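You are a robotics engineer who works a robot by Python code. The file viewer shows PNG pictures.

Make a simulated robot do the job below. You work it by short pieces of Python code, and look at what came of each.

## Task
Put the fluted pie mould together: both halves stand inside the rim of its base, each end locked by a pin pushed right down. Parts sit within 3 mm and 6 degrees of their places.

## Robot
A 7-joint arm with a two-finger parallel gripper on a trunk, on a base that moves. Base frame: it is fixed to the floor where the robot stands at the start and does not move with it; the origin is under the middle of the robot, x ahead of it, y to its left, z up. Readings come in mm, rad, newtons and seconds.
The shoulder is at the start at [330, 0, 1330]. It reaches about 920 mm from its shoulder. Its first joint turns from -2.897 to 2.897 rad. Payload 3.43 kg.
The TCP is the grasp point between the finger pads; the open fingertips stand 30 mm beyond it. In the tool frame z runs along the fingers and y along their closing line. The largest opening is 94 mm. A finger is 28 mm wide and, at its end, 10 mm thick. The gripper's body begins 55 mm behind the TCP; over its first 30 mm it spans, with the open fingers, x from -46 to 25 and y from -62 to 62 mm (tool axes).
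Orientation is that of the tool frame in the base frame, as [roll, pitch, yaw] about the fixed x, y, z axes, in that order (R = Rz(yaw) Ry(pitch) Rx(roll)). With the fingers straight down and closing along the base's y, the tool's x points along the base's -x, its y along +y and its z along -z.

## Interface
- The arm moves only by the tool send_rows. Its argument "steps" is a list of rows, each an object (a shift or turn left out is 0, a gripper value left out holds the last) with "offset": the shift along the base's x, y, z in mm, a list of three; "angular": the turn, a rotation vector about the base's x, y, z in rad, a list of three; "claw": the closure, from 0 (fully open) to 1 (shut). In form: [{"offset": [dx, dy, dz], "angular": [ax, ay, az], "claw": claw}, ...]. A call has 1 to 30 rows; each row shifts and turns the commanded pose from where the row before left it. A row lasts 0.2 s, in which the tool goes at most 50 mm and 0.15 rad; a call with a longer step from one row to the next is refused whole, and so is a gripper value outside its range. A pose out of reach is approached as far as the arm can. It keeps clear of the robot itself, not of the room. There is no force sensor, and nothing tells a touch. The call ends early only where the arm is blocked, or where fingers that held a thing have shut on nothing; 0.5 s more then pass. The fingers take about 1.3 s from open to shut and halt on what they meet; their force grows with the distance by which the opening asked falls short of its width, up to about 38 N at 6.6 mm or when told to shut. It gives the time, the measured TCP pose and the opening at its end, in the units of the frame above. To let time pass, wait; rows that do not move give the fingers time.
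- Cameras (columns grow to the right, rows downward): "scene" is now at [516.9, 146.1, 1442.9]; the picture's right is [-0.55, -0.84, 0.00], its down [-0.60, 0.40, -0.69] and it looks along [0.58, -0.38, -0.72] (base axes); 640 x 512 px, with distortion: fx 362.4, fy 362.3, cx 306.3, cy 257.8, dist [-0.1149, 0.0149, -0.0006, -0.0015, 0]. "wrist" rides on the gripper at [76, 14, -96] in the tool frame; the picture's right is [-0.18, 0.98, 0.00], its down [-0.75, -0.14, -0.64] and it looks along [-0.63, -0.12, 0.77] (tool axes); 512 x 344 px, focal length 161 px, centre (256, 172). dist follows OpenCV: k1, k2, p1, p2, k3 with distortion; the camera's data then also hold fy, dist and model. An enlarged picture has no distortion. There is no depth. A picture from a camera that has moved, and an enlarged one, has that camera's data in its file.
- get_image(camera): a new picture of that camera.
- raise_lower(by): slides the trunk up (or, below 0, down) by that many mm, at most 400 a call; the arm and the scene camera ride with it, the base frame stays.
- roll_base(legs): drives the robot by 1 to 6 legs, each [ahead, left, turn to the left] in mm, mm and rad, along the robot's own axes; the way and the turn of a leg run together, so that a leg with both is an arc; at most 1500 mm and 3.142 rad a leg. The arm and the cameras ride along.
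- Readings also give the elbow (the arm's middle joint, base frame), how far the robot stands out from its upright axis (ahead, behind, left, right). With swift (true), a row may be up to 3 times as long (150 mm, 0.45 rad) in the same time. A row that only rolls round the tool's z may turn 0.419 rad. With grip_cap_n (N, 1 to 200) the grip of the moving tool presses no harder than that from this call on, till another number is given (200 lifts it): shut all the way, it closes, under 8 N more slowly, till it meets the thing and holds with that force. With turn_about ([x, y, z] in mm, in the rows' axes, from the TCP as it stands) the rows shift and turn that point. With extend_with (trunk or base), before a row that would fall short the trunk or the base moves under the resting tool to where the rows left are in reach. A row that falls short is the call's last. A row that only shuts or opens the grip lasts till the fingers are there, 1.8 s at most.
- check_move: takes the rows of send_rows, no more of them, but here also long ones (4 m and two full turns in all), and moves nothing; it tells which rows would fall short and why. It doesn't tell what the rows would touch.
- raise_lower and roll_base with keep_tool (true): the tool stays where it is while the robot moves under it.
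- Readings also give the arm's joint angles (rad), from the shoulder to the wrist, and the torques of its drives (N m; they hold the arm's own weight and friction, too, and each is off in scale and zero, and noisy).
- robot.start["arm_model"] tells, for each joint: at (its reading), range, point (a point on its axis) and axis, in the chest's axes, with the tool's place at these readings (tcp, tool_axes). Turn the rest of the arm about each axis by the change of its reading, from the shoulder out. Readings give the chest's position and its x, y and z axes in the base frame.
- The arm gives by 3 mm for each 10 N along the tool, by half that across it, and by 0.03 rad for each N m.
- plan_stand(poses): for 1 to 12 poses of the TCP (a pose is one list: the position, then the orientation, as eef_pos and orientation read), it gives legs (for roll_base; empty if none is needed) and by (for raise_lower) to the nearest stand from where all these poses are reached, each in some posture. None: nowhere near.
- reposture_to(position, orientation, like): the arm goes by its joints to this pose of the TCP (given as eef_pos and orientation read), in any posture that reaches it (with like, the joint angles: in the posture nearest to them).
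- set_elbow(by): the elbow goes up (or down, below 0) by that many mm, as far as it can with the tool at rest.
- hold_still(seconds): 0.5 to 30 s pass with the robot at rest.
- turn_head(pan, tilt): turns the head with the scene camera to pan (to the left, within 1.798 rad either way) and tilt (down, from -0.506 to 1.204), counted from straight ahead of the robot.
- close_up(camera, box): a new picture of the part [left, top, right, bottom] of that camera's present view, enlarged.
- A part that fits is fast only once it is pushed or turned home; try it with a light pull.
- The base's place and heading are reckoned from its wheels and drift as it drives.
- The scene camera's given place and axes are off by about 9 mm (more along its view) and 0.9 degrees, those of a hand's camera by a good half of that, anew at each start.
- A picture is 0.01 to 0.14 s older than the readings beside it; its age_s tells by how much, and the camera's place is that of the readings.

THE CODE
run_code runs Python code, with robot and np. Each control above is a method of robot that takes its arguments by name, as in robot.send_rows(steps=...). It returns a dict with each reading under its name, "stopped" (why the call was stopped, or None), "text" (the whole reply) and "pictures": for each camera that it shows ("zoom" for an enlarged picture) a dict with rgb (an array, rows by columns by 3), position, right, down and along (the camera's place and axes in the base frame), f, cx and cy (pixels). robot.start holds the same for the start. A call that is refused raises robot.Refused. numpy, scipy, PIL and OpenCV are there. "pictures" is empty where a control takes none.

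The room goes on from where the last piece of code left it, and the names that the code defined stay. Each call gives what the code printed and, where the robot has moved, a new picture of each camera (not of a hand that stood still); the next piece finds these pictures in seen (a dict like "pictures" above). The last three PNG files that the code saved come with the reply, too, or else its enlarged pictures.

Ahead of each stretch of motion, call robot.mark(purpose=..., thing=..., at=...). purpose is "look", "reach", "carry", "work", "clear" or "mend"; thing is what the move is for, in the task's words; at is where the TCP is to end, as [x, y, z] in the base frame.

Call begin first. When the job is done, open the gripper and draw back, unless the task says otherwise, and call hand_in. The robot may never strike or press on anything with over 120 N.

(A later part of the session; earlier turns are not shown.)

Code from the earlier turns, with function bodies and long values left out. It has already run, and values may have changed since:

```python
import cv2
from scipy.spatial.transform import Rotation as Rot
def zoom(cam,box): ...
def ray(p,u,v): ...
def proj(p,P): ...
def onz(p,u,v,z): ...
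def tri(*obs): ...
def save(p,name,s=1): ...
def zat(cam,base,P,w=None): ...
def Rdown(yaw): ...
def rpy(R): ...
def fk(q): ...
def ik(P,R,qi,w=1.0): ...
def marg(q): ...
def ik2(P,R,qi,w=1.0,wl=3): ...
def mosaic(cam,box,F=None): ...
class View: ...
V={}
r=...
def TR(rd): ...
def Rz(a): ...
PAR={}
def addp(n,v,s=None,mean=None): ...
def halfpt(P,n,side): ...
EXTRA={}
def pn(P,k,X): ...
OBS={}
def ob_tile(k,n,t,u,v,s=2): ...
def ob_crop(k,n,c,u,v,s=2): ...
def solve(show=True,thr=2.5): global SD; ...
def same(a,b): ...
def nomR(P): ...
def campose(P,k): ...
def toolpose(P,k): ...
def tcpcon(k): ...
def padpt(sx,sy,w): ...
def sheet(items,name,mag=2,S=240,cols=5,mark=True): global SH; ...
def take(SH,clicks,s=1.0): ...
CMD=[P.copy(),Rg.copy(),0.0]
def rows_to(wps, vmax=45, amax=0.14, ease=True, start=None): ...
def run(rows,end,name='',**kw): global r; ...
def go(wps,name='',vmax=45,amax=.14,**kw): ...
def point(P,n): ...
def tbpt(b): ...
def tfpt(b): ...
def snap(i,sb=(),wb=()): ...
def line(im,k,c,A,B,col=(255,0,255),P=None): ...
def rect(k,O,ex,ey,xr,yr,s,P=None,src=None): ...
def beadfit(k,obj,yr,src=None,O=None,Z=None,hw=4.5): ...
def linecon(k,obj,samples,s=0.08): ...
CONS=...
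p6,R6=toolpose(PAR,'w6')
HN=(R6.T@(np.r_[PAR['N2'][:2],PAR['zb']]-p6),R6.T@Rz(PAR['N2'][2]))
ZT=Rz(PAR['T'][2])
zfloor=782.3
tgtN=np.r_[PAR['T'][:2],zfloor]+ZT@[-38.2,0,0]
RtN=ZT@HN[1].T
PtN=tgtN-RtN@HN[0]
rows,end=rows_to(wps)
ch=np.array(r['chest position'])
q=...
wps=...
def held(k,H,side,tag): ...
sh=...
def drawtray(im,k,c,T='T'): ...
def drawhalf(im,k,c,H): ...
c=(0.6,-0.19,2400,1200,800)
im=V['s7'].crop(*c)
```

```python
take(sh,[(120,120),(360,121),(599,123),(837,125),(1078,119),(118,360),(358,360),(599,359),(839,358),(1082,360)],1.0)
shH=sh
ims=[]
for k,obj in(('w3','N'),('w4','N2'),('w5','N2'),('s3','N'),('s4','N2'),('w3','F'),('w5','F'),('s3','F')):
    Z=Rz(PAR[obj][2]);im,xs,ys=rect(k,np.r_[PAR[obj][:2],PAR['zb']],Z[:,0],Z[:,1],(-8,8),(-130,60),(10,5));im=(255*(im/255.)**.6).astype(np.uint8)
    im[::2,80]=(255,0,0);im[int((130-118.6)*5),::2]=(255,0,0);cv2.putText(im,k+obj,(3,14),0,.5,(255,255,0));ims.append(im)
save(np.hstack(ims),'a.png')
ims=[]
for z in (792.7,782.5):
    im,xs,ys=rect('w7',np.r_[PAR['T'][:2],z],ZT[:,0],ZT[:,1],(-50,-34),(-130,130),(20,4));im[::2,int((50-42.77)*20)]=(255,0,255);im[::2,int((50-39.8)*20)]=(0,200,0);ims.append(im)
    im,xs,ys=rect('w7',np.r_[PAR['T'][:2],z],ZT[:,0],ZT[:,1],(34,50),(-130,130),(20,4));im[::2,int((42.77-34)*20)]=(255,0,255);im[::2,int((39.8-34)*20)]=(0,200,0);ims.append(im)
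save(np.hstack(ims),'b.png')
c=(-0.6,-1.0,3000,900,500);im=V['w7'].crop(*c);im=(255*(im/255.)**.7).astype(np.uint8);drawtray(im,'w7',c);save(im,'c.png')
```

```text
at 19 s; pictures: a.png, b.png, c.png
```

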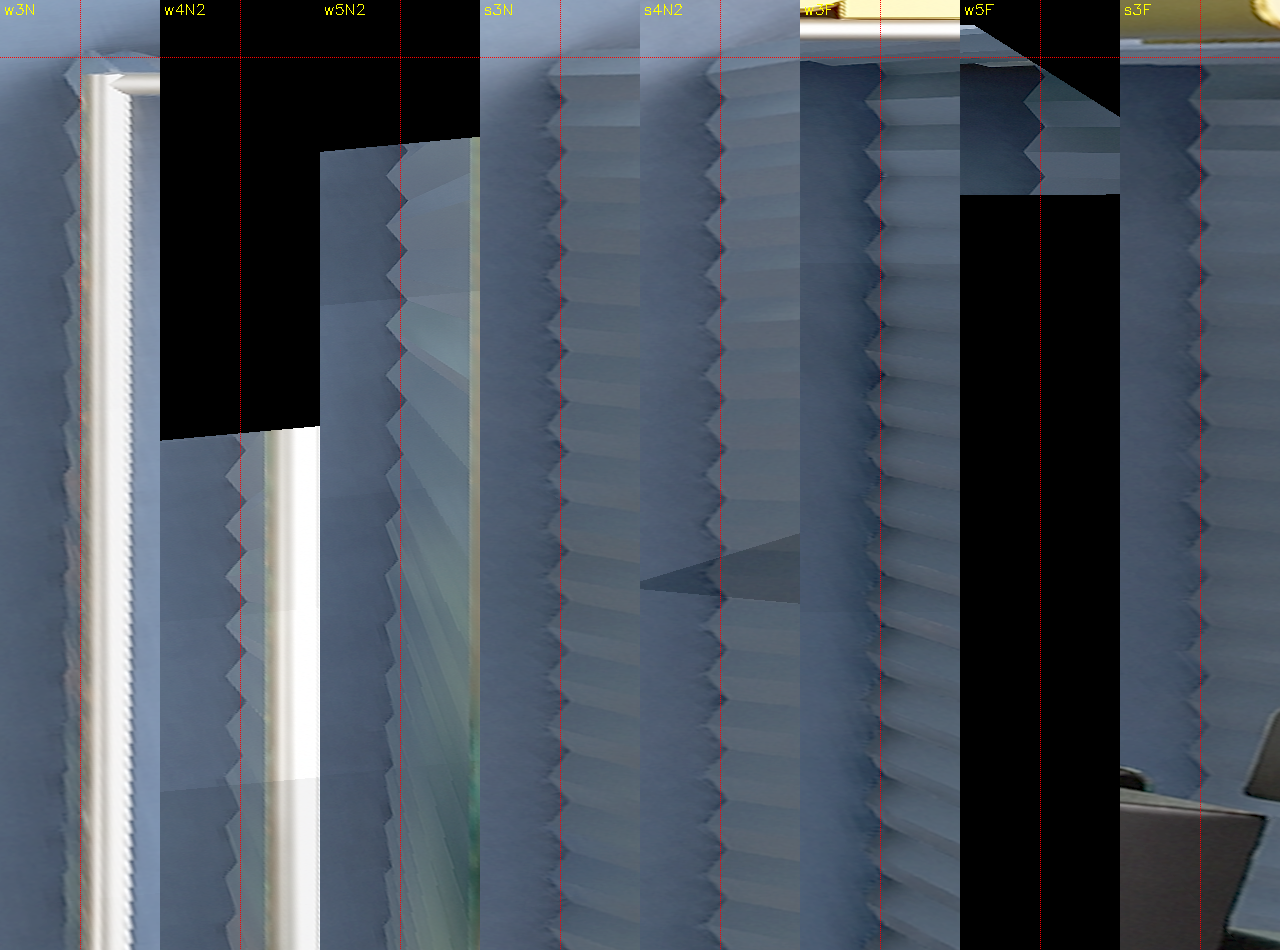

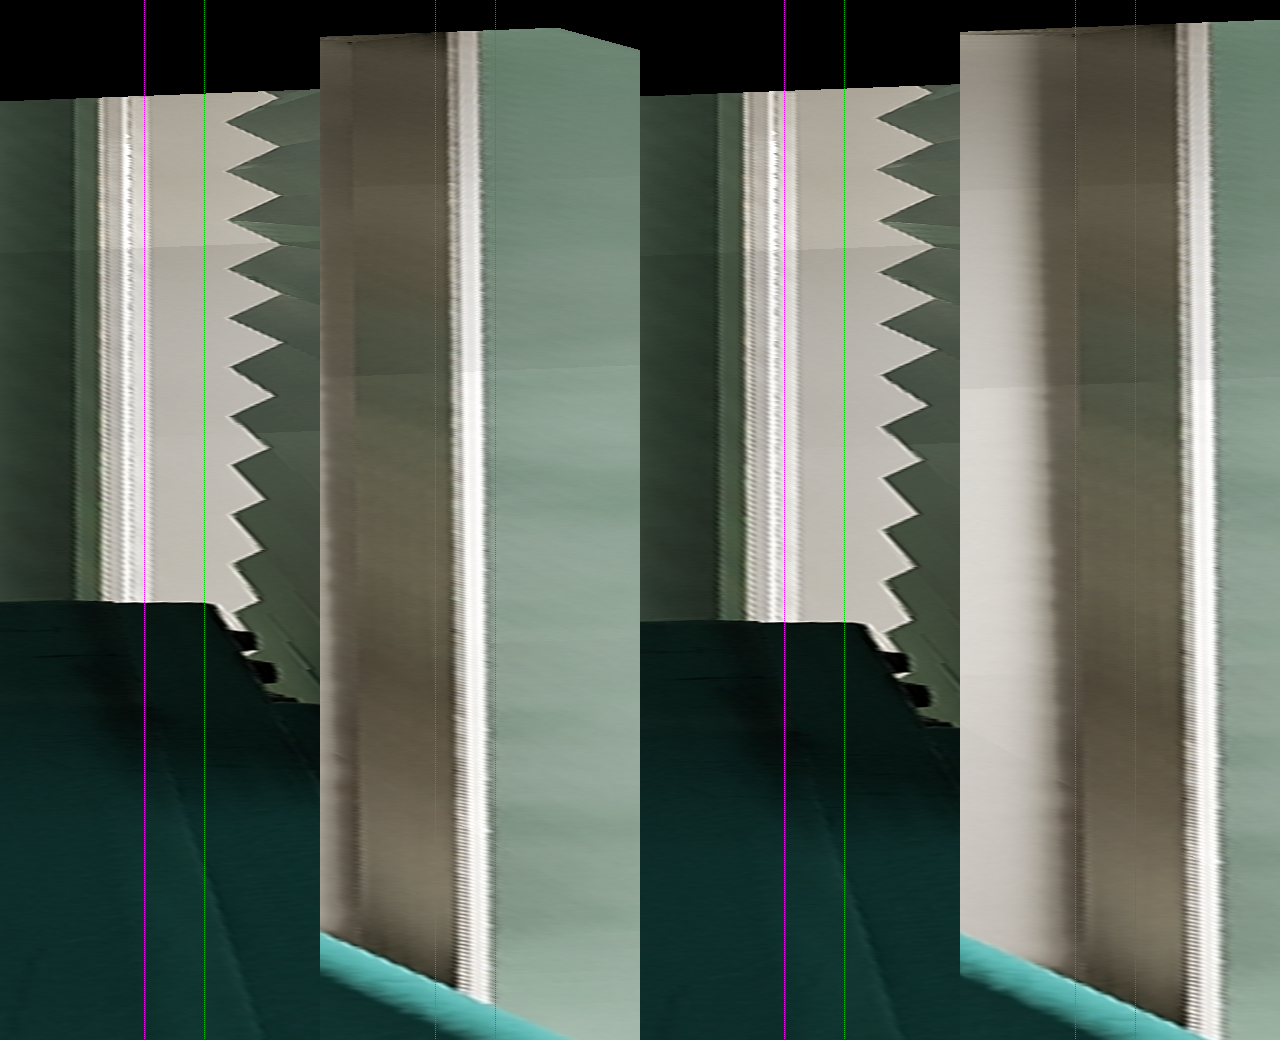

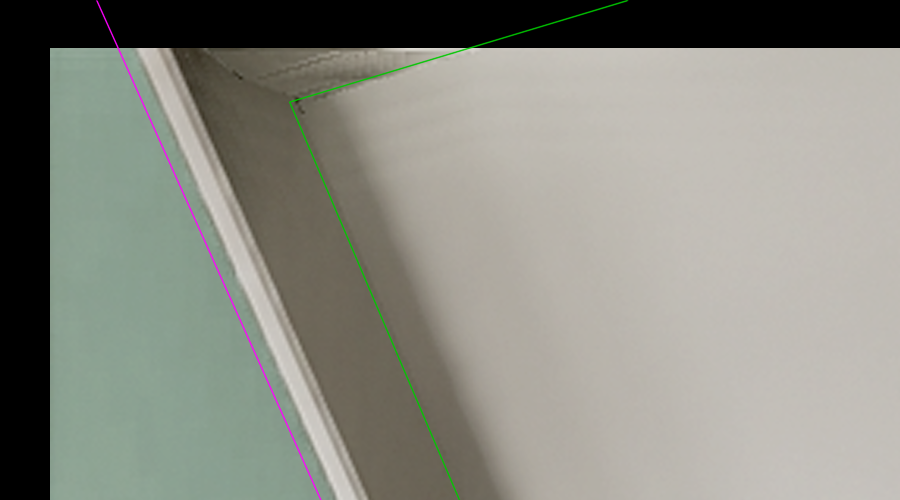

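```python
def rimcon(k,side,samples,s=0.25,z=792.7,T='T'):
    Z=Rz(PAR[T][2]);xy=np.array([pn(PAR,k,np.r_[PAR[T][:2],z]+Z@[x,y,0]) for y,x in samples])
    def f(P):
        C,R=campose(P,k);Z=Rz(P[T][2]);O=np.r_[P[T][:2],P['tray'][2]]+Z[:,0]*side*P['tray'][1]/2
        d=np.c_[xy,np.ones(len(xy))]@R.T;n=np.cross(d,Z[:,1]);n/=np.linalg.norm(n,axis=1)[:,None]
        return n@(O-C)/s
    return f
CONS+=[rimcon('w7',-1,[(-100,-43.95),(15,-43.85)]),rimcon('w7',1,[(-118,41.4),(105,41.75)])]
ob_crop('w7','tf.Rf',c,300,102,8)
def inhand(P,k,obj):
    p,R=toolpose(P,k);s=P['slip'+obj];return R.T@(np.r_[P[obj][:2],P['zb']]-p)+s[:3],Rot.from_rotvec(s[3:]).as_matrix()@R.T@Rz(P[obj][2])
addp('slipN2',np.zeros(6),[.15,.3,.15,.001,.001,.001])
def held(k,kg,obj,tag):
    for b in('Lc','Lt','Lk','Lb','Ld','Rc','Rt','Rk','Rb','Rd'):
        def f(P,b=b):
            p,R=toolpose(P,k);H=inhand(P,kg,obj);return p+R@(H[0]+H[1]@halfpt(P,b,obj[0]))
        EXTRA[f'{tag}.{b}']=f
held('w7','w6','N2','H7')
take(shH,[(103,597),(346,606),(580,603)],1.2)
solve(['half','zb','N2','F','T','tray','tf','tb','mw','ms','ew7','es7','slipN2'])
def intray(X,T='T'): return Rz(PAR[T][2]).T@(X-np.r_[PAR[T][:2],0])
for b in('Ld','Lb','Rd','Rb'): print(b,intray(point(PAR,'H7.'+b)))
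p7,R7=toolpose(PAR,'w7');print(p7,p7-CMD[0],Rot.from_matrix(R7@CMD[1].T).as_rotvec()*1e3)
```

```text
rms 0.5921566175003826 []
half [237.41  38.18  78.72   8.79  38.26  79.59  45.82] +- [0.33 0.13 0.6  0.1  0.16 0.59 0.69]
zb [790.89] +- [1.27]
N2 [963.8019 193.0748   0.045 ] +- [0.32 0.55 0.  ]
F [1114.0752  197.3336   -0.1374] +- [0.47 0.6  0.  ]
T [ 809.8979 -404.5968   -0.1356] +- [0.47 0.45 0.  ]
tray [248.5351  85.4761 792.9372] +- [0.36 0.19 1.19]
tf [241.5602  79.6898 784.0599] +- [0.8  0.57 1.34]
tb [247.725   88.6533 781.9113] +- [0.52 0.28 1.22]
mw [-2.86  2.77 -7.31 -5.79  0.37  3.49] +- [0.3  0.58 0.98 1.48 1.06 0.96]
ms [-7.62  1.66  9.69  3.95 14.35 14.11] +- [0.86 1.04 0.99 1.45 1.14 0.94]
ew7 [ 0.5   0.23 -0.3   0.14 -0.39  0.38] +- [0.44 0.45 0.44 1.01 1.02 0.92]
es7 [-0.16 -0.07  0.12 -0.07 -0.02  0.31] +- [0.47 0.42 0.38 0.66 0.8  0.62]
slipN2 [-0.03  0.07  0.03 -0.02  0.18 -0.17] +- [0.15 0.26 0.15 0.99 0.99 0.98]
Ld [-37.15 118.21 830.95]
Lb [  1.11 118.14 830.86]
Rd [ -37.54 -119.2   831.37]
Rb [   0.73 -119.26  831.28]
[ 772.81 -399.75  895.17] [ 0.4  -0.47 -1.03] [-0.95  2.53 -2.26]
at 19 s; pictures: none, as the robot has not moved
```

```python
ZT=Rz(PAR['T'][2])
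go([(CMD[0]+ZT@[-0.7,0.5,-36],Rz(0.0015)@CMD[1])],'rimN',vmax=20)
snap(8,[[432,150,570,245],[185,172,292,257]],[[110,0,300,200]])
held('w8','w6','N2','H8');solve([])
sh=sheet([('s8',n) for n in['T.Ln','T.Lf','T.Rf','pin.N','pin.F','F.Rk','H8.Lc','H8.Lt','H8.Lk','H8.Ld','H8.Rb','H8.Rt']]+[('w8','tf.Rf')],'a.png',3)
def rimview(k,name,T='T'):
    ims=[];Z=Rz(PAR[T][2])
    for xr in((-50,-34),(34,50)):
        im,xs,ys=rect(k,np.r_[PAR[T][:2],792.7],Z[:,0],Z[:,1],xr,(-130,130),(20,3));im[::2,int((np.sign(xr[0])*PAR['tray'][1]/2-xr[0])*20)]=(255,0,255);ims.append(im)
    save(np.hstack(ims),name)
rimview('w8','b.png')
c=(0.58,-0.17,2600,1200,800);save(V['s8'].crop(*c),'c.png')
```

```text
rimN stopped None t 20.2 pos [ 772.4 -398.5  859.4] err [ 0.61  0.19 -0.8 ] [-0.02  2.6  -2.57] w 6.8 
 q [1.817, 1.459, -2.295, 1.96, 1.127, -0.976, -1.105] tq [0.86, 18.94, 8.51, 2.12, -1.06, -0.07, -0.22] chest [554.6, -27.3, 1328.4]
rms 0.5922896826251977 []
at 20 s; pictures: scene, wrist, a.png, b.png, c.png
```

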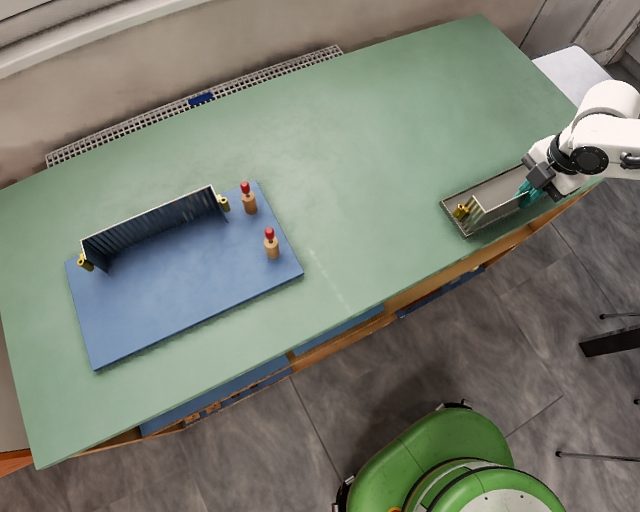

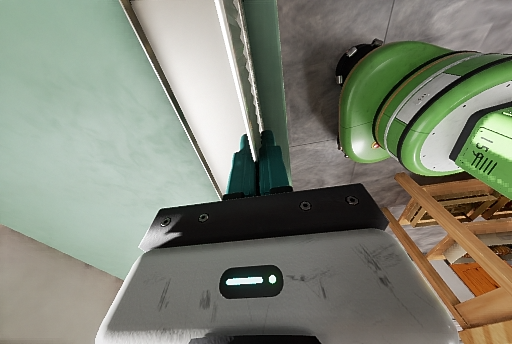

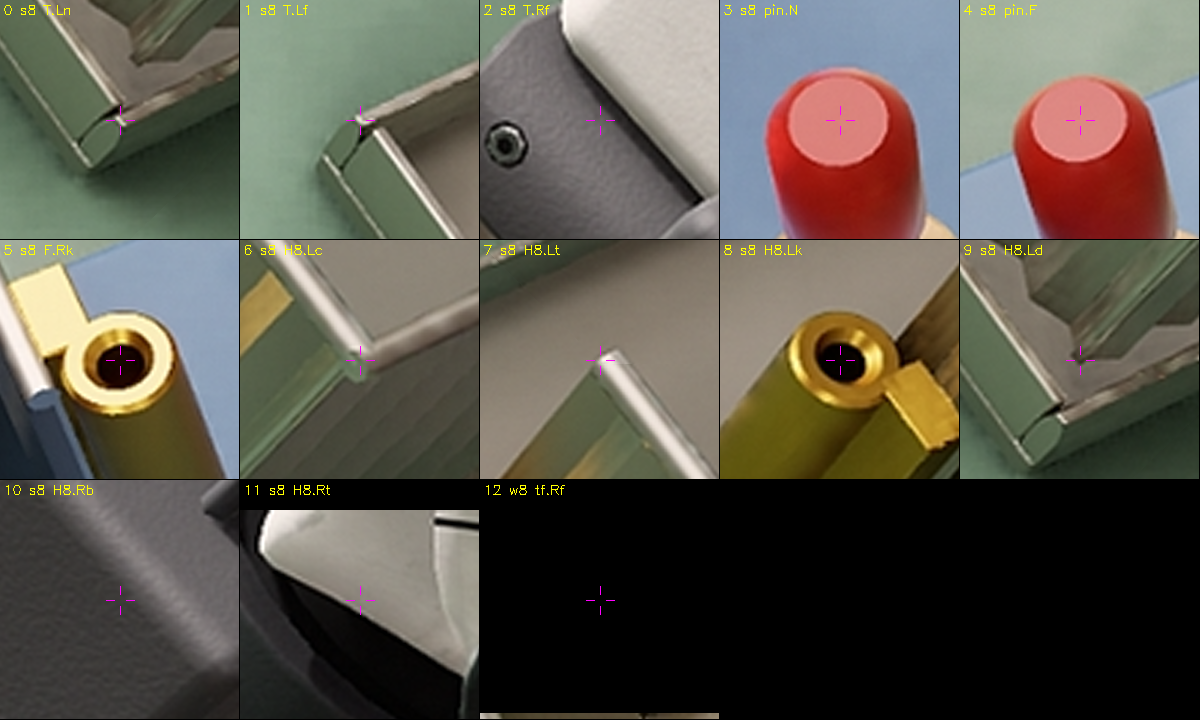

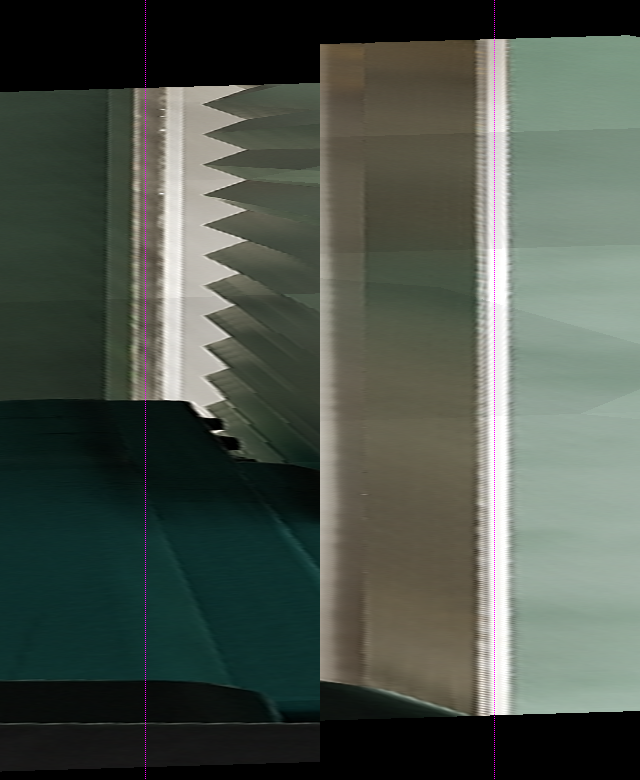

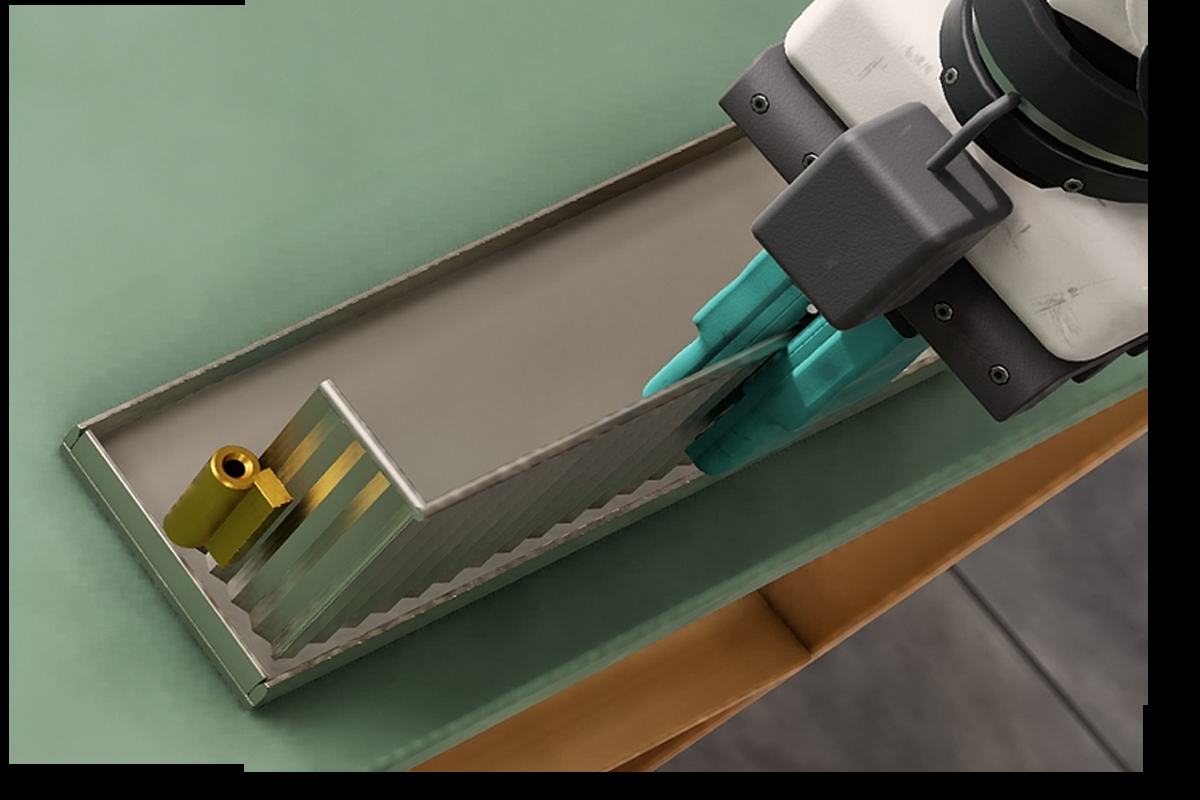

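```python
take(sh,[(120,120),(360,120),(838,118),(1079,119),(119,358),(363,355),(606,358),(843,359)],1.0)
CONS+=[rimcon('w8',-1,[(-95,-42.55),(0,-42.65)]),rimcon('w8',1,[(-110,42.7),(100,42.75)])]
solve(['half','T','tray','tf','tb'])
for b in('Ld','Lb','Rd','Rb'): print(b,intray(point(PAR,'H8.'+b)))
go([(CMD[0]+ZT@[-0.4,0,-13.8],)],'setN',vmax=7)
snap(9,[[432,160,560,245],[185,172,292,257]],[[110,0,300,200]])
held('w9','w6','N2','H9');solve([])
sh=sheet([('s9',n) for n in['T.Ln','T.Lf','pin.N','pin.F','F.Rk','H9.Lc','H9.Lt','H9.Lk']],'a.png',3)
rimview('w9','b.png');save(V['s9'].crop(*c),'c.png')
```

```text
rms 0.5806323523278939 []
half [237.34  38.15  78.7    8.8   38.24  79.56  45.74] +- [0.3  0.13 0.59 0.1  0.15 0.59 0.67]
T [ 809.9463 -404.5477   -0.1355] +- [0.38 0.43 0.  ]
tray [248.5431  85.4487 792.9452] +- [0.35 0.18 1.14]
tf [241.5582  79.6813 784.0694] +- [0.8  0.56 1.29]
tb [247.7604  88.6492 781.9451] +- [0.52 0.28 1.17]
Ld [-37.88 118.48 794.61]
Lb [  0.36 118.46 794.47]
Rd [ -38.   -118.86  795.  ]
Rb [   0.25 -118.88  794.86]
setN stopped None t 21.4 pos [ 770.5 -400.1  848.6] err [-0.89 -1.46  2.2 ] [-2.28  0.89 -3.57] w 6.8 
 q [1.848, 1.391, -2.265, 1.932, 1.094, -1.021, -1.145] tq [0.64, 17.91, 7.65, 1.74, -0.54, 0.02, -0.28] chest [555.7, -26.9, 1330.4]
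rms 0.5809985201131894 []
at 21 s; pictures: scene, wrist, a.png, b.png, c.png
```

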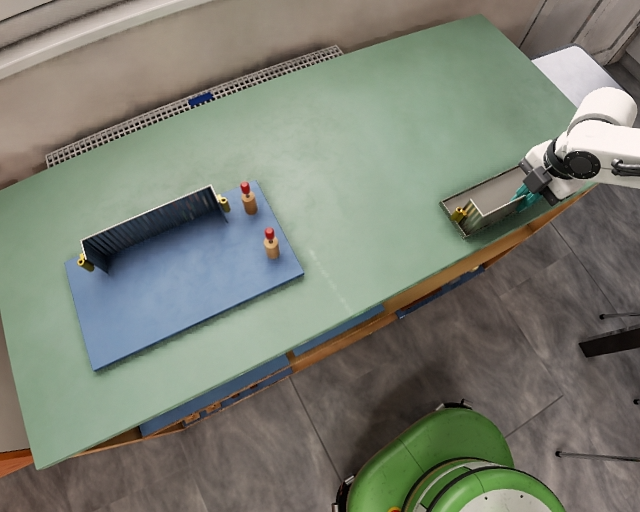

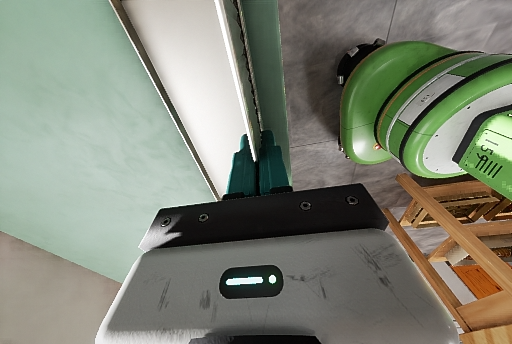

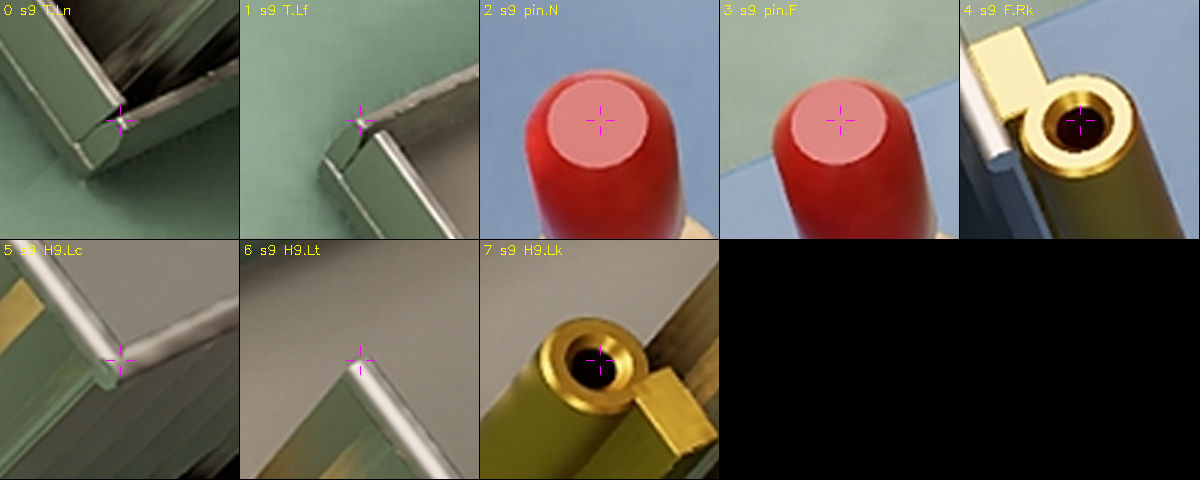

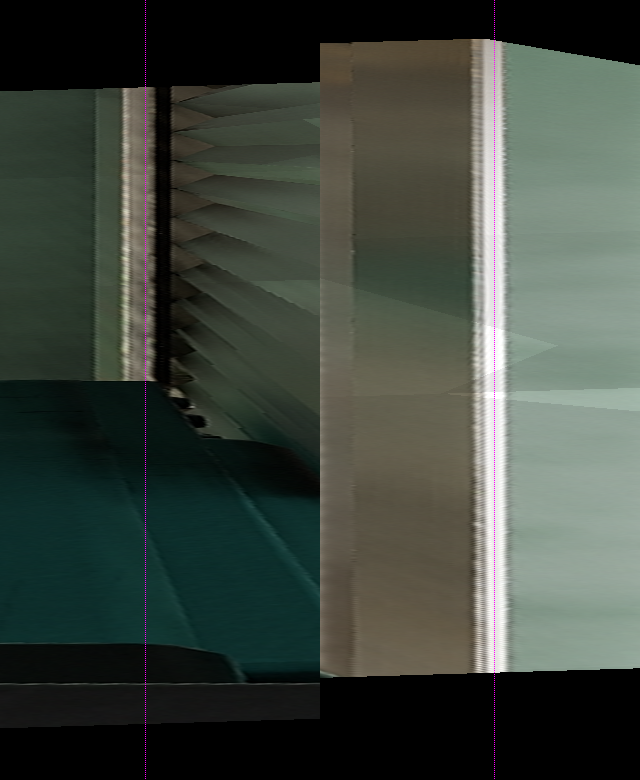

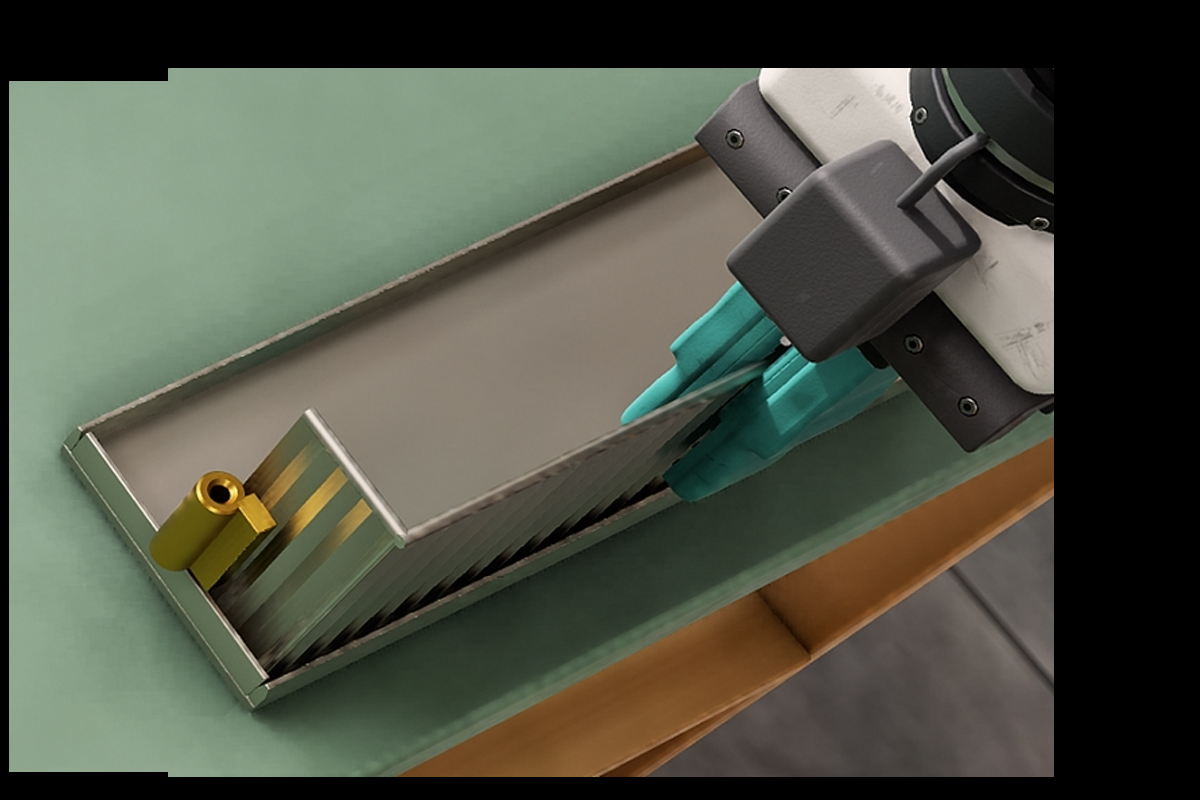

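```python
take(sh,[(121,123),(361,123),(597,123),(838,122),(1078,122),(115,365),(357,368),(594,365)],1.0)
CONS+=[rimcon('w9',-1,[(-95,-43.1),(-10,-43.1)]),rimcon('w9',1,[(-110,42.4),(90,42.55)])]
solve(['half','T','tray','tf','tb'])
for b in('Ld','Lb','Rd','Rb'): print(b,intray(point(PAR,'H9.'+b)))
p,R=toolpose(PAR,'w9');print(p,p-CMD[0])
c=(-0.05,-0.6,1100,400,1100);save(np.hstack([(255*(V[k].crop(*c)/255.)**.7).astype(np.uint8) for k in('w7','w8','w9')]),'a.png')
```

```text
rms 0.5786325736284593 []
half [237.42  38.13  78.66   8.8   38.27  79.53  45.66] +- [0.29 0.12 0.6  0.1  0.15 0.59 0.66]
T [ 809.8596 -404.5792   -0.1356] +- [0.35 0.42 0.  ]
tray [248.5604  85.4785 792.7975] +- [0.34 0.18 1.11]
tf [241.6234  79.7986 783.915 ] +- [0.8  0.56 1.27]
tb [247.8266  88.664  781.8457] +- [0.51 0.27 1.15]
Ld [-38.66 117.78 783.35]
Lb [ -0.4  117.78 783.3 ]
Rd [ -38.64 -119.64  783.7 ]
Rb [  -0.38 -119.64  783.65]
[ 771.41 -400.05  847.63] [ 0.02 -1.41  1.23]
at 21 s; pictures: a.png
```

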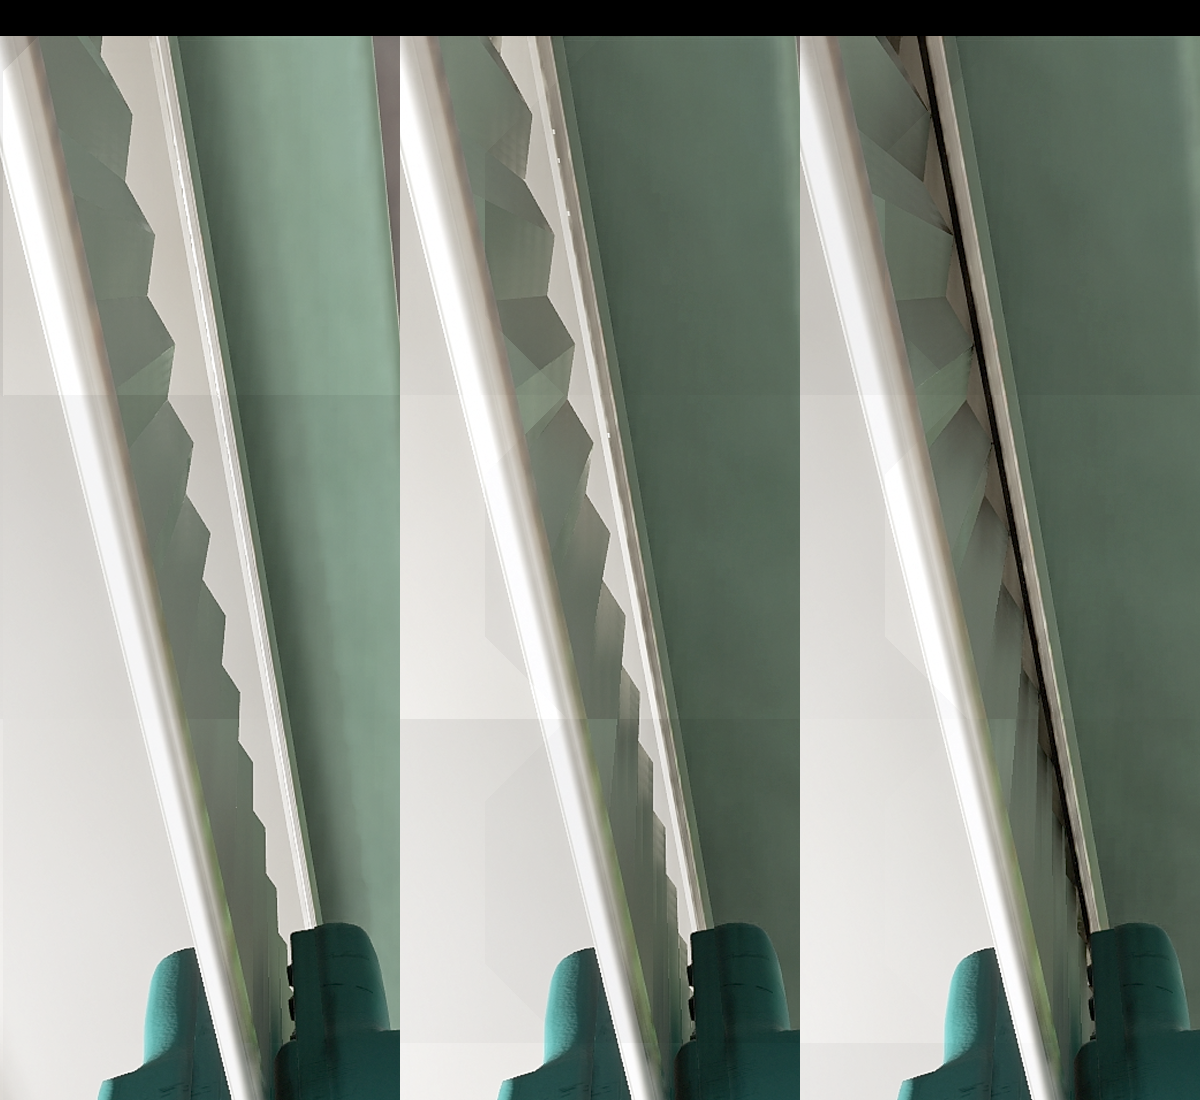

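```python
RF=Rdown(np.pi/2+PAR['F'][2]);PF=np.r_[PAR['F'][:2],855]
st=[CMD[0],CMD[1],0.6]
wps=[(CMD[0]+[0,0,62],),(CMD[0]+[40,50,100],),(PF+[-45,-60,95],RF),(PF+[0,0,65],RF)]
rows,end=rows_to(wps,start=st);print(len(rows),robot.check_move(steps=rows+[{'offset':[0,0,-65]}])['text'])
robot.mark(purpose='clear',thing='near half of the pie mould',at=(CMD[0]+[0,0,62]).tolist())
run([{'claw':0.6}],st,'relN')
robot.mark(purpose='reach',thing='far half of the pie mould',at=PF.tolist())
run(rows,end,'preF');
```

```text
19 every row is in reach
relN stopped None t 22.4 pos [ 771.3 -400.9  847.3] err [-0.09 -2.26  0.9 ] [-2.28  0.89 -3.57] w 37.8 
 q [1.848, 1.391, -2.267, 1.93, 1.093, -1.019, -1.145] tq [-0.58, 17.87, 8.07, 2.2, -0.88, -0.15, 0.01] chest [555.7, -26.9, 1330.3]
preF stopped None t 26.9 pos [1119.   197.   922.4] err [ 4.94 -0.45  2.4 ] [-2.06 -0.31  0.14] w 37.8 
 q [0.202, 1.23, -1.695, 1.328, 1.264, -1.377, -0.251] tq [0.64, 21.72, 8.95, 2.54, -1.09, -0.02, 0.04] chest [555.9, -26.6, 1330.0]
at 27 s; pictures: scene, wrist
```

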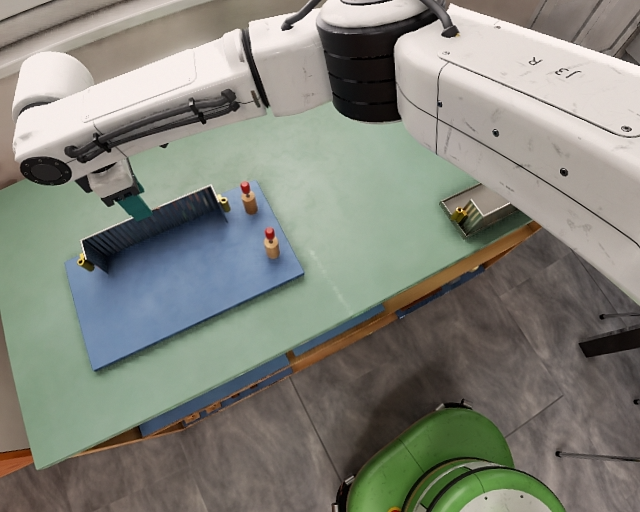

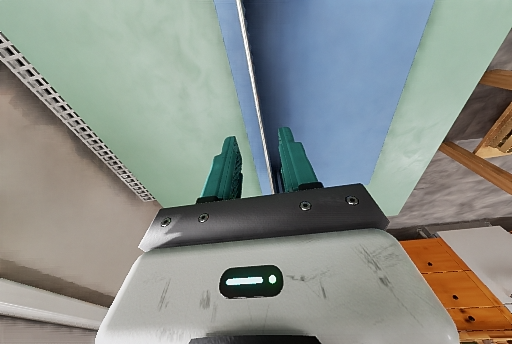

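```python
snap(10,[[432,165,539,250],[185,172,292,257],[62,190,169,276]],[[215,0,301,200]])
solve([])
addp('N3',np.r_[(np.r_[PAR['T'][:2],0]+ZT@[-38.6,-0.9,0])[:2],PAR['T'][2]],[2,2,.01]);addp('zf',783,2)
def placed(obj):
    for b in('Lc','Lt','Lk','Lb','Ld','Rc','Rt','Rk','Rb','Rd'):
        EXTRA[f'{obj}.{b}']=lambda P,b=b:np.r_[P[obj][:2],P['zf']]+Rz(P[obj][2])@halfpt(P,b,obj[0])
placed('N3')
sh=sheet([('s10',n) for n in['T.Ln','T.Lf','pin.N','pin.F','F.Rk','F.Lk','F.Lc','N3.Lc','N3.Lt','N3.Lk']],'a.png',3)
im,o,O,Z=beadfit('w10','F',(-85,75),hw=7);print(o.T);save(cv2.resize(im,(420,700)),'b.png')
p,R=toolpose(PAR,'w10');print(p,p-CMD[0])
```

```text
rms 0.5788936271771095 []
[[-83.94 -77.94 -71.94 -65.94 -59.94 -53.94 -47.94 -41.94 -35.94 -29.94 -23.94 -17.94 -11.94  -5.94   0.06   6.06  12.06  18.06  24.06  30.06  36.06  42.06
   48.06  54.06  60.06  66.06  72.06]
 [ -0.72  -0.68  -0.75  -0.75  -1.12  -0.65  -0.65  -0.65  -0.65  -0.62  -0.62  -0.55  -0.52  -0.55  -0.52  -0.38  -0.52  -0.55  -0.55  -0.48  -0.52  -0.48
   -0.48  -0.48  -0.52  -0.45  -0.45]
 [  2.52   2.52   2.52   2.52   2.55   2.55   2.55   2.55   2.55   2.58   2.58   2.58   0.25   0.25   2.58   0.28   2.62   2.62   2.58   2.62   2.62   2.62
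    2.62   0.25   0.25   0.25   0.25]]
[1118.72  197.    921.45] [ 4.66 -0.45  1.45]
at 27 s; pictures: a.png, b.png
```

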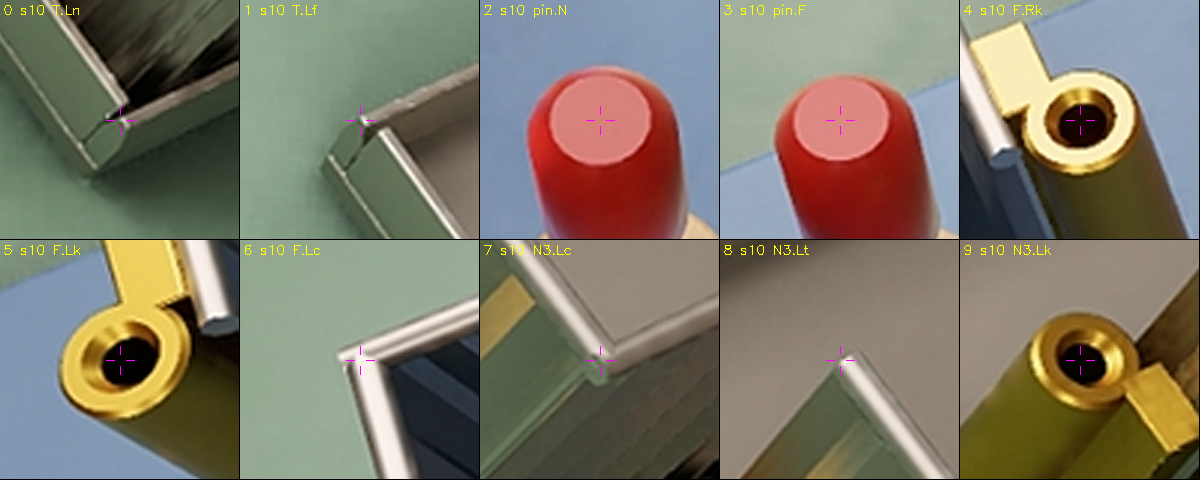

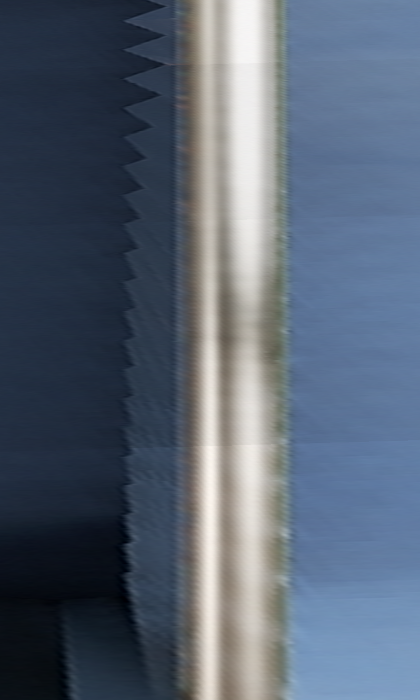

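```python
take(sh,[(123,120),(363,120),(601,119),(841,119),(1081,118),(124,360),(363,359),(603,358),(848,359),(1083,359)],1.0)
CONS.append(linecon('w10','F',[(-80,.66),(50,.77)]))
go([(CMD[0]+[-4,0.4,-66],)],'atF',vmax=28);
```

```text
atF stopped None t 28.0 pos [1108.8  198.8  852.5] err [-1.26  0.95 -1.5 ] [-2.06 -0.31  0.14] w 37.8 
 q [0.161, 1.14, -1.749, 1.211, 1.211, -1.271, -0.284] tq [0.6, 21.95, 8.31, 2.52, -1.14, -0.17, -0.02] chest [556.0, -26.9, 1329.7]
at 28 s; pictures: scene, wrist
```

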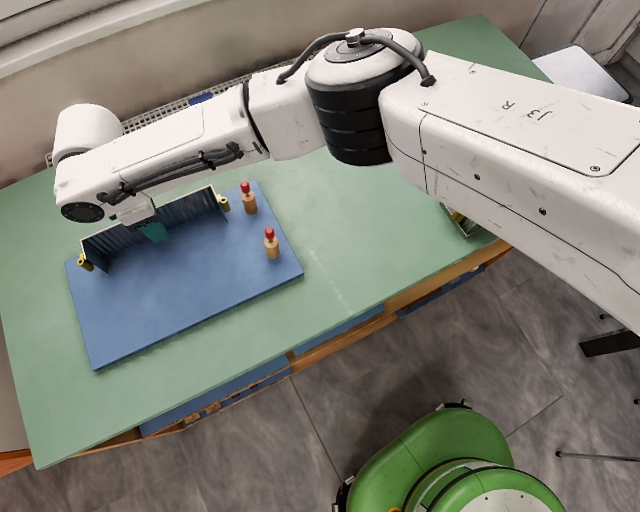

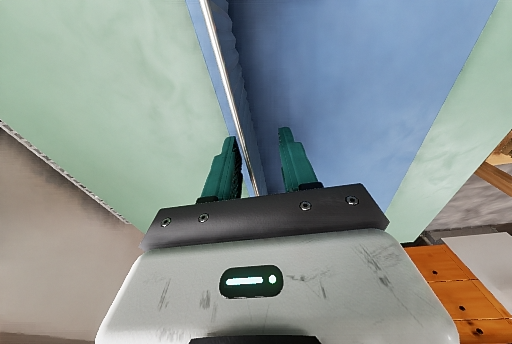

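```python
d=np.array([4.6,-1,1.0])
run([{'offset':d.tolist(),'claw':0.7},{'claw':1.0}],[CMD[0]+d,CMD[1],1.0],'gripF')
snap(11,[[185,172,292,257],[62,190,169,276]],[[205,0,291,200]])
solve([])
sh=sheet([('s11',n) for n in['pin.N','pin.F','h.N','F.Rk','F.Lk','F.Lc','F.Rc','F.Lb','F.Rb']],'a.png',3)
im,o,O,Z=beadfit('w11','F',(-82,-15));print(o.T)
im2,xs,ys=rect('w11',np.r_[PAR['F'][:2],PAR['zb']],Z[:,0],Z[:,1],(-6,6),(-100,-30),(20,10));im2=(255*(im2/255.)**.6).astype(np.uint8);im2[::2,120]=(255,0,0)
for y in range(5,70,10): im2[y*10,::3]=(255,0,0)
save(np.hstack([cv2.resize(im,(270,700)),im2]),'b.png')
p,R=toolpose(PAR,'w11');print(p,p-CMD[0])
```

```text
gripF stopped None t 29.1 pos [1114.   198.5  853.6] err [-0.66  1.65 -1.4 ] [-2.06 -0.31  0.14] w 6.8 
 q [0.15, 1.141, -1.742, 1.189, 1.218, -1.269, -0.3] tq [0.29, 21.98, 7.84, 2.26, -1.04, -0.05, -0.06] chest [556.0, -26.8, 1329.7]
rms 0.5691979116352872 []
[[-80.94 -74.94 -68.94 -62.94 -56.94 -50.94 -44.94 -38.94 -32.94 -26.94 -20.94]
 [ -2.35  -2.92  -2.35  -2.32  -2.35  -2.28  -2.28  -2.28  -2.28  -2.08  -1.92]
 [  0.72   0.72   0.72   0.72   0.72   0.72   0.75   0.75   0.75   0.75   0.75]]
[1113.32  197.76  853.09] [-1.34  0.91 -1.91]
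at 29 s; pictures: scene, wrist, a.png, b.png
```

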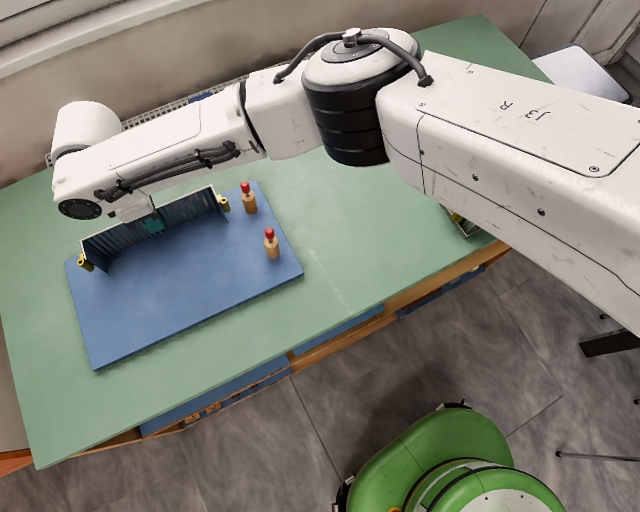

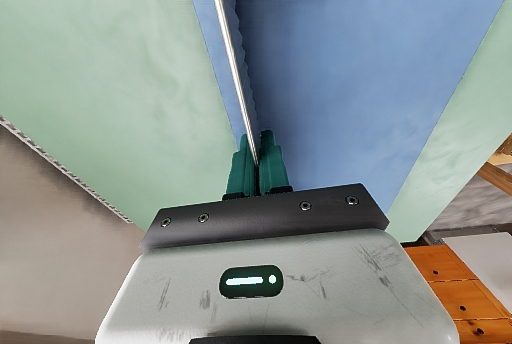

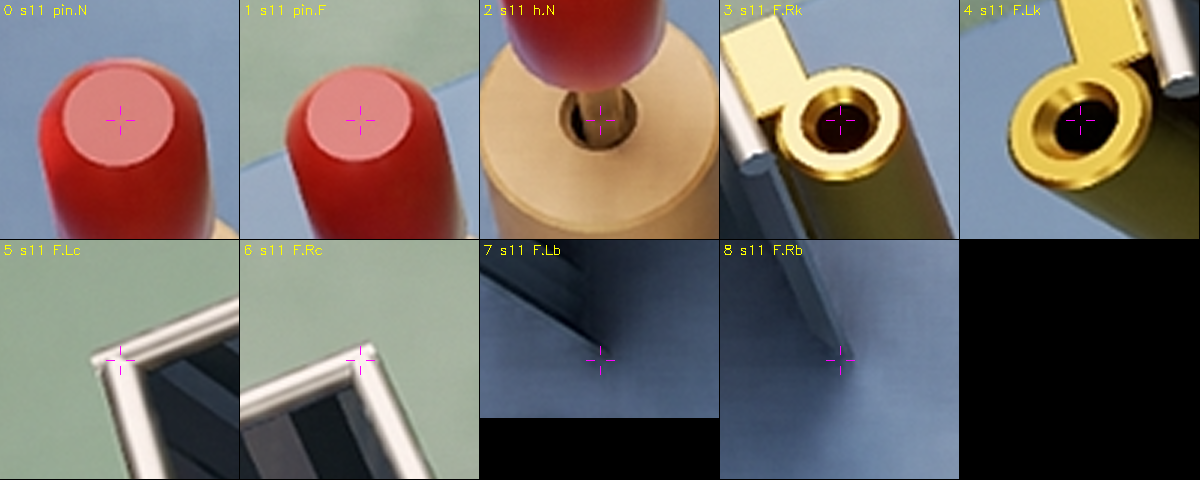

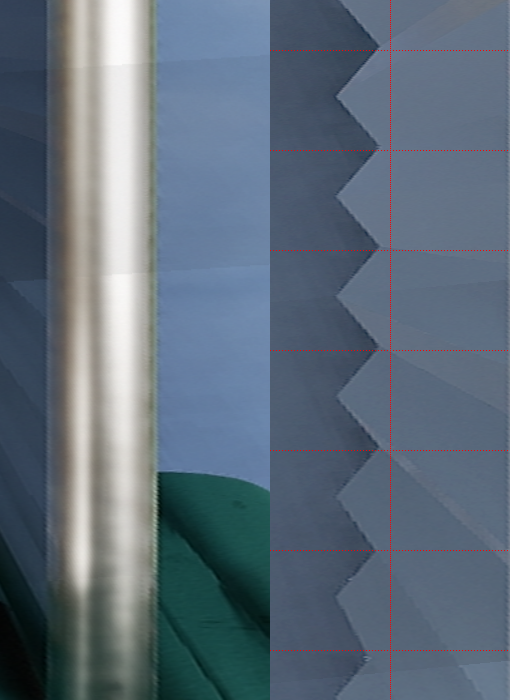

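```python
take(sh,[(118,117),(359,114),(598,116),(841,118),(1080,120),(120,358),(364,358)],1.0)
CONS.append(linecon('w11','F',[(-80,-1.11),(-25,-1.08)]))
def flute(k,obj,ynom,xo,yo,s=1.5):
    n=f'{obj}.fl{ynom}';EXTRA[n]=lambda P:np.r_[P[obj][:2],P['zb']]+Rz(P[obj][2])@[-1.5,ynom,0]
    OBS[k,n]=(pn(PAR,k,np.r_[PAR[obj][:2],PAR['zb']]+Rz(PAR[obj][2])@[xo,yo,0]),s/955)
flute('w11','F',-90,-2.67,-90.3);flute('w11','F',-50,-2.65,-50.3)
addp('slipF',np.zeros(6),[.1,.1,.1,.001,.001,.001])
solve(['half','zb','zf','F','N3','T','tray','mw'])
HF=inhand(PAR,'w11','F');print(HF[0],HF[1].round(4).tolist())
print('N3 in tray',intray(np.r_[PAR['N3'][:2],0]))
ZT=Rz(PAR['T'][2])
tgtF=np.r_[PAR['T'][:2],783.2]+ZT@[38.6,-0.4,0]
RtF=ZT@HF[1].T;PtF=tgtF-RtF@HF[0];print(PtF,rpy(RtF))
wps=[(CMD[0]+[0,0,40],),(CMD[0]+[-6,0,105],),([1085,150,975],),([930,-170,962],RtF),(PtF+[22,25,100],),(PtF+[6,-1,85],),(PtF+[5,-0.7,50],)]
rows,end=rows_to(wps);print(len(rows),robot.check_move(steps=rows)['text'])
```

```text
rms 0.5675255763578094 []
half [237.42  38.11  78.69   8.79  38.28  79.58  45.65] +- [0.26 0.11 0.52 0.09 0.13 0.52 0.58]
zb [791.] +- [1.08]
zf [782.99] +- [1.6]
F [1114.073   197.4551   -0.1374] +- [0.33 0.49 0.  ]
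N3 [ 771.1633 -400.4711   -0.138 ] +- [0.91 1.32 0.01]
T [ 809.9028 -404.536    -0.1355] +- [0.34 0.4  0.  ]
tray [248.5281  85.4808 792.8437] +- [0.33 0.16 1.03]
mw [-2.86  3.17 -7.39 -5.74  0.66  3.18] +- [0.27 0.55 0.88 1.31 0.88 0.82]
[ 0.19 -0.03 62.16] [[-0.0013, -1.0, 0.003], [-1.0, 0.0013, 0.0006], [-0.0006, -0.003, -1.0]]
N3 in tray [-38.93  -1.2    0.  ]
[ 848.16 -409.78  845.36] [np.float64(3.140956143473119), np.float64(-0.00301126384822914), np.float64(-1.7075515317997887)]
20 every row is in reach
at 29 s; pictures: scene, wrist
```

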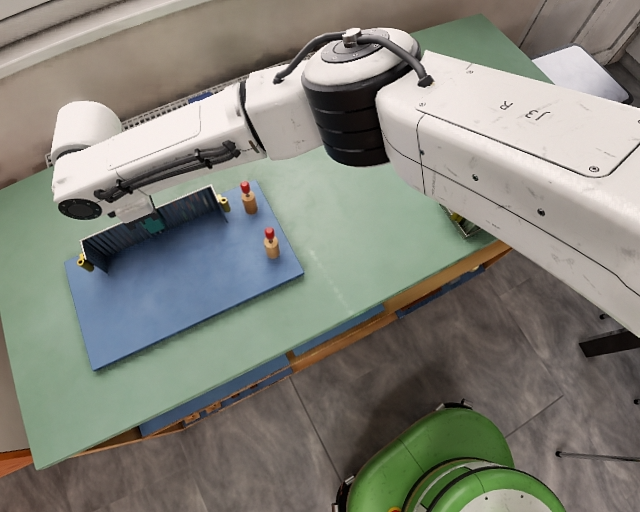

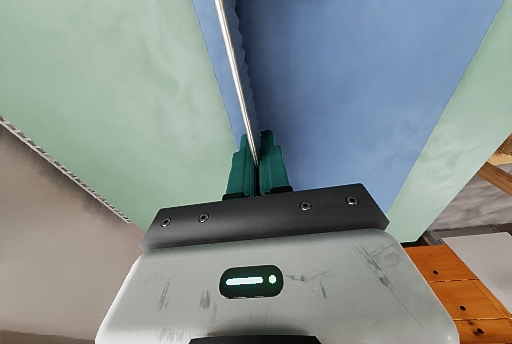

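```python
wps=[(CMD[0]+[0,0,40],),(CMD[0]+[-6,0,105],),([1085,150,975],),([940,-170,962],RtF),(PtF+ZT@[32,45,100],),(PtF+ZT@[18,5,75],),(PtF+ZT@[12,0,45],)]
robot.mark(purpose='carry',thing='far half of the pie mould',at=PtF.tolist())
go(wps,'hoverF')
snap(12,[[432,125,575,245],[185,172,292,257]],[[205,0,370,200]])
held('w12','w11','F','H12');solve([])
sh=sheet([('s12',n) for n in['T.Ln','T.Lf','pin.N','pin.F','N3.Lc','N3.Lt','N3.Lk','N3.Rc','N3.Rt','H12.Lc','H12.Lt','H12.Lk']]+[('w12',n) for n in['tf.Lf','T.Lf','N3.Lb']],'a.png',3)
c=(0.2,-0.45,900,920,1130);im=V['w12'].crop(*c);drawtray(im,'w12',c);drawhalf(im,'w12',c,'N3');save(im,'b.png')
c=(0.58,-0.21,2400,1200,900);save(V['s12'].crop(*c),'c.png')
```

```text
hoverF stopped None t 33.3 pos [ 859.2 -409.5  893.3] err [-0.85  1.9   2.94] [ 0.83 -1.36 -0.45] w 6.7 
 q [1.686, 1.381, -2.065, 1.827, 1.232, -1.157, -1.169] tq [0.21, 18.99, 9.45, 2.16, -1.25, -0.16, -0.05] chest [554.8, -28.0, 1330.7]
rms 0.5678937408583822 []
at 33 s; pictures: scene, wrist, a.png, b.png, c.png
```

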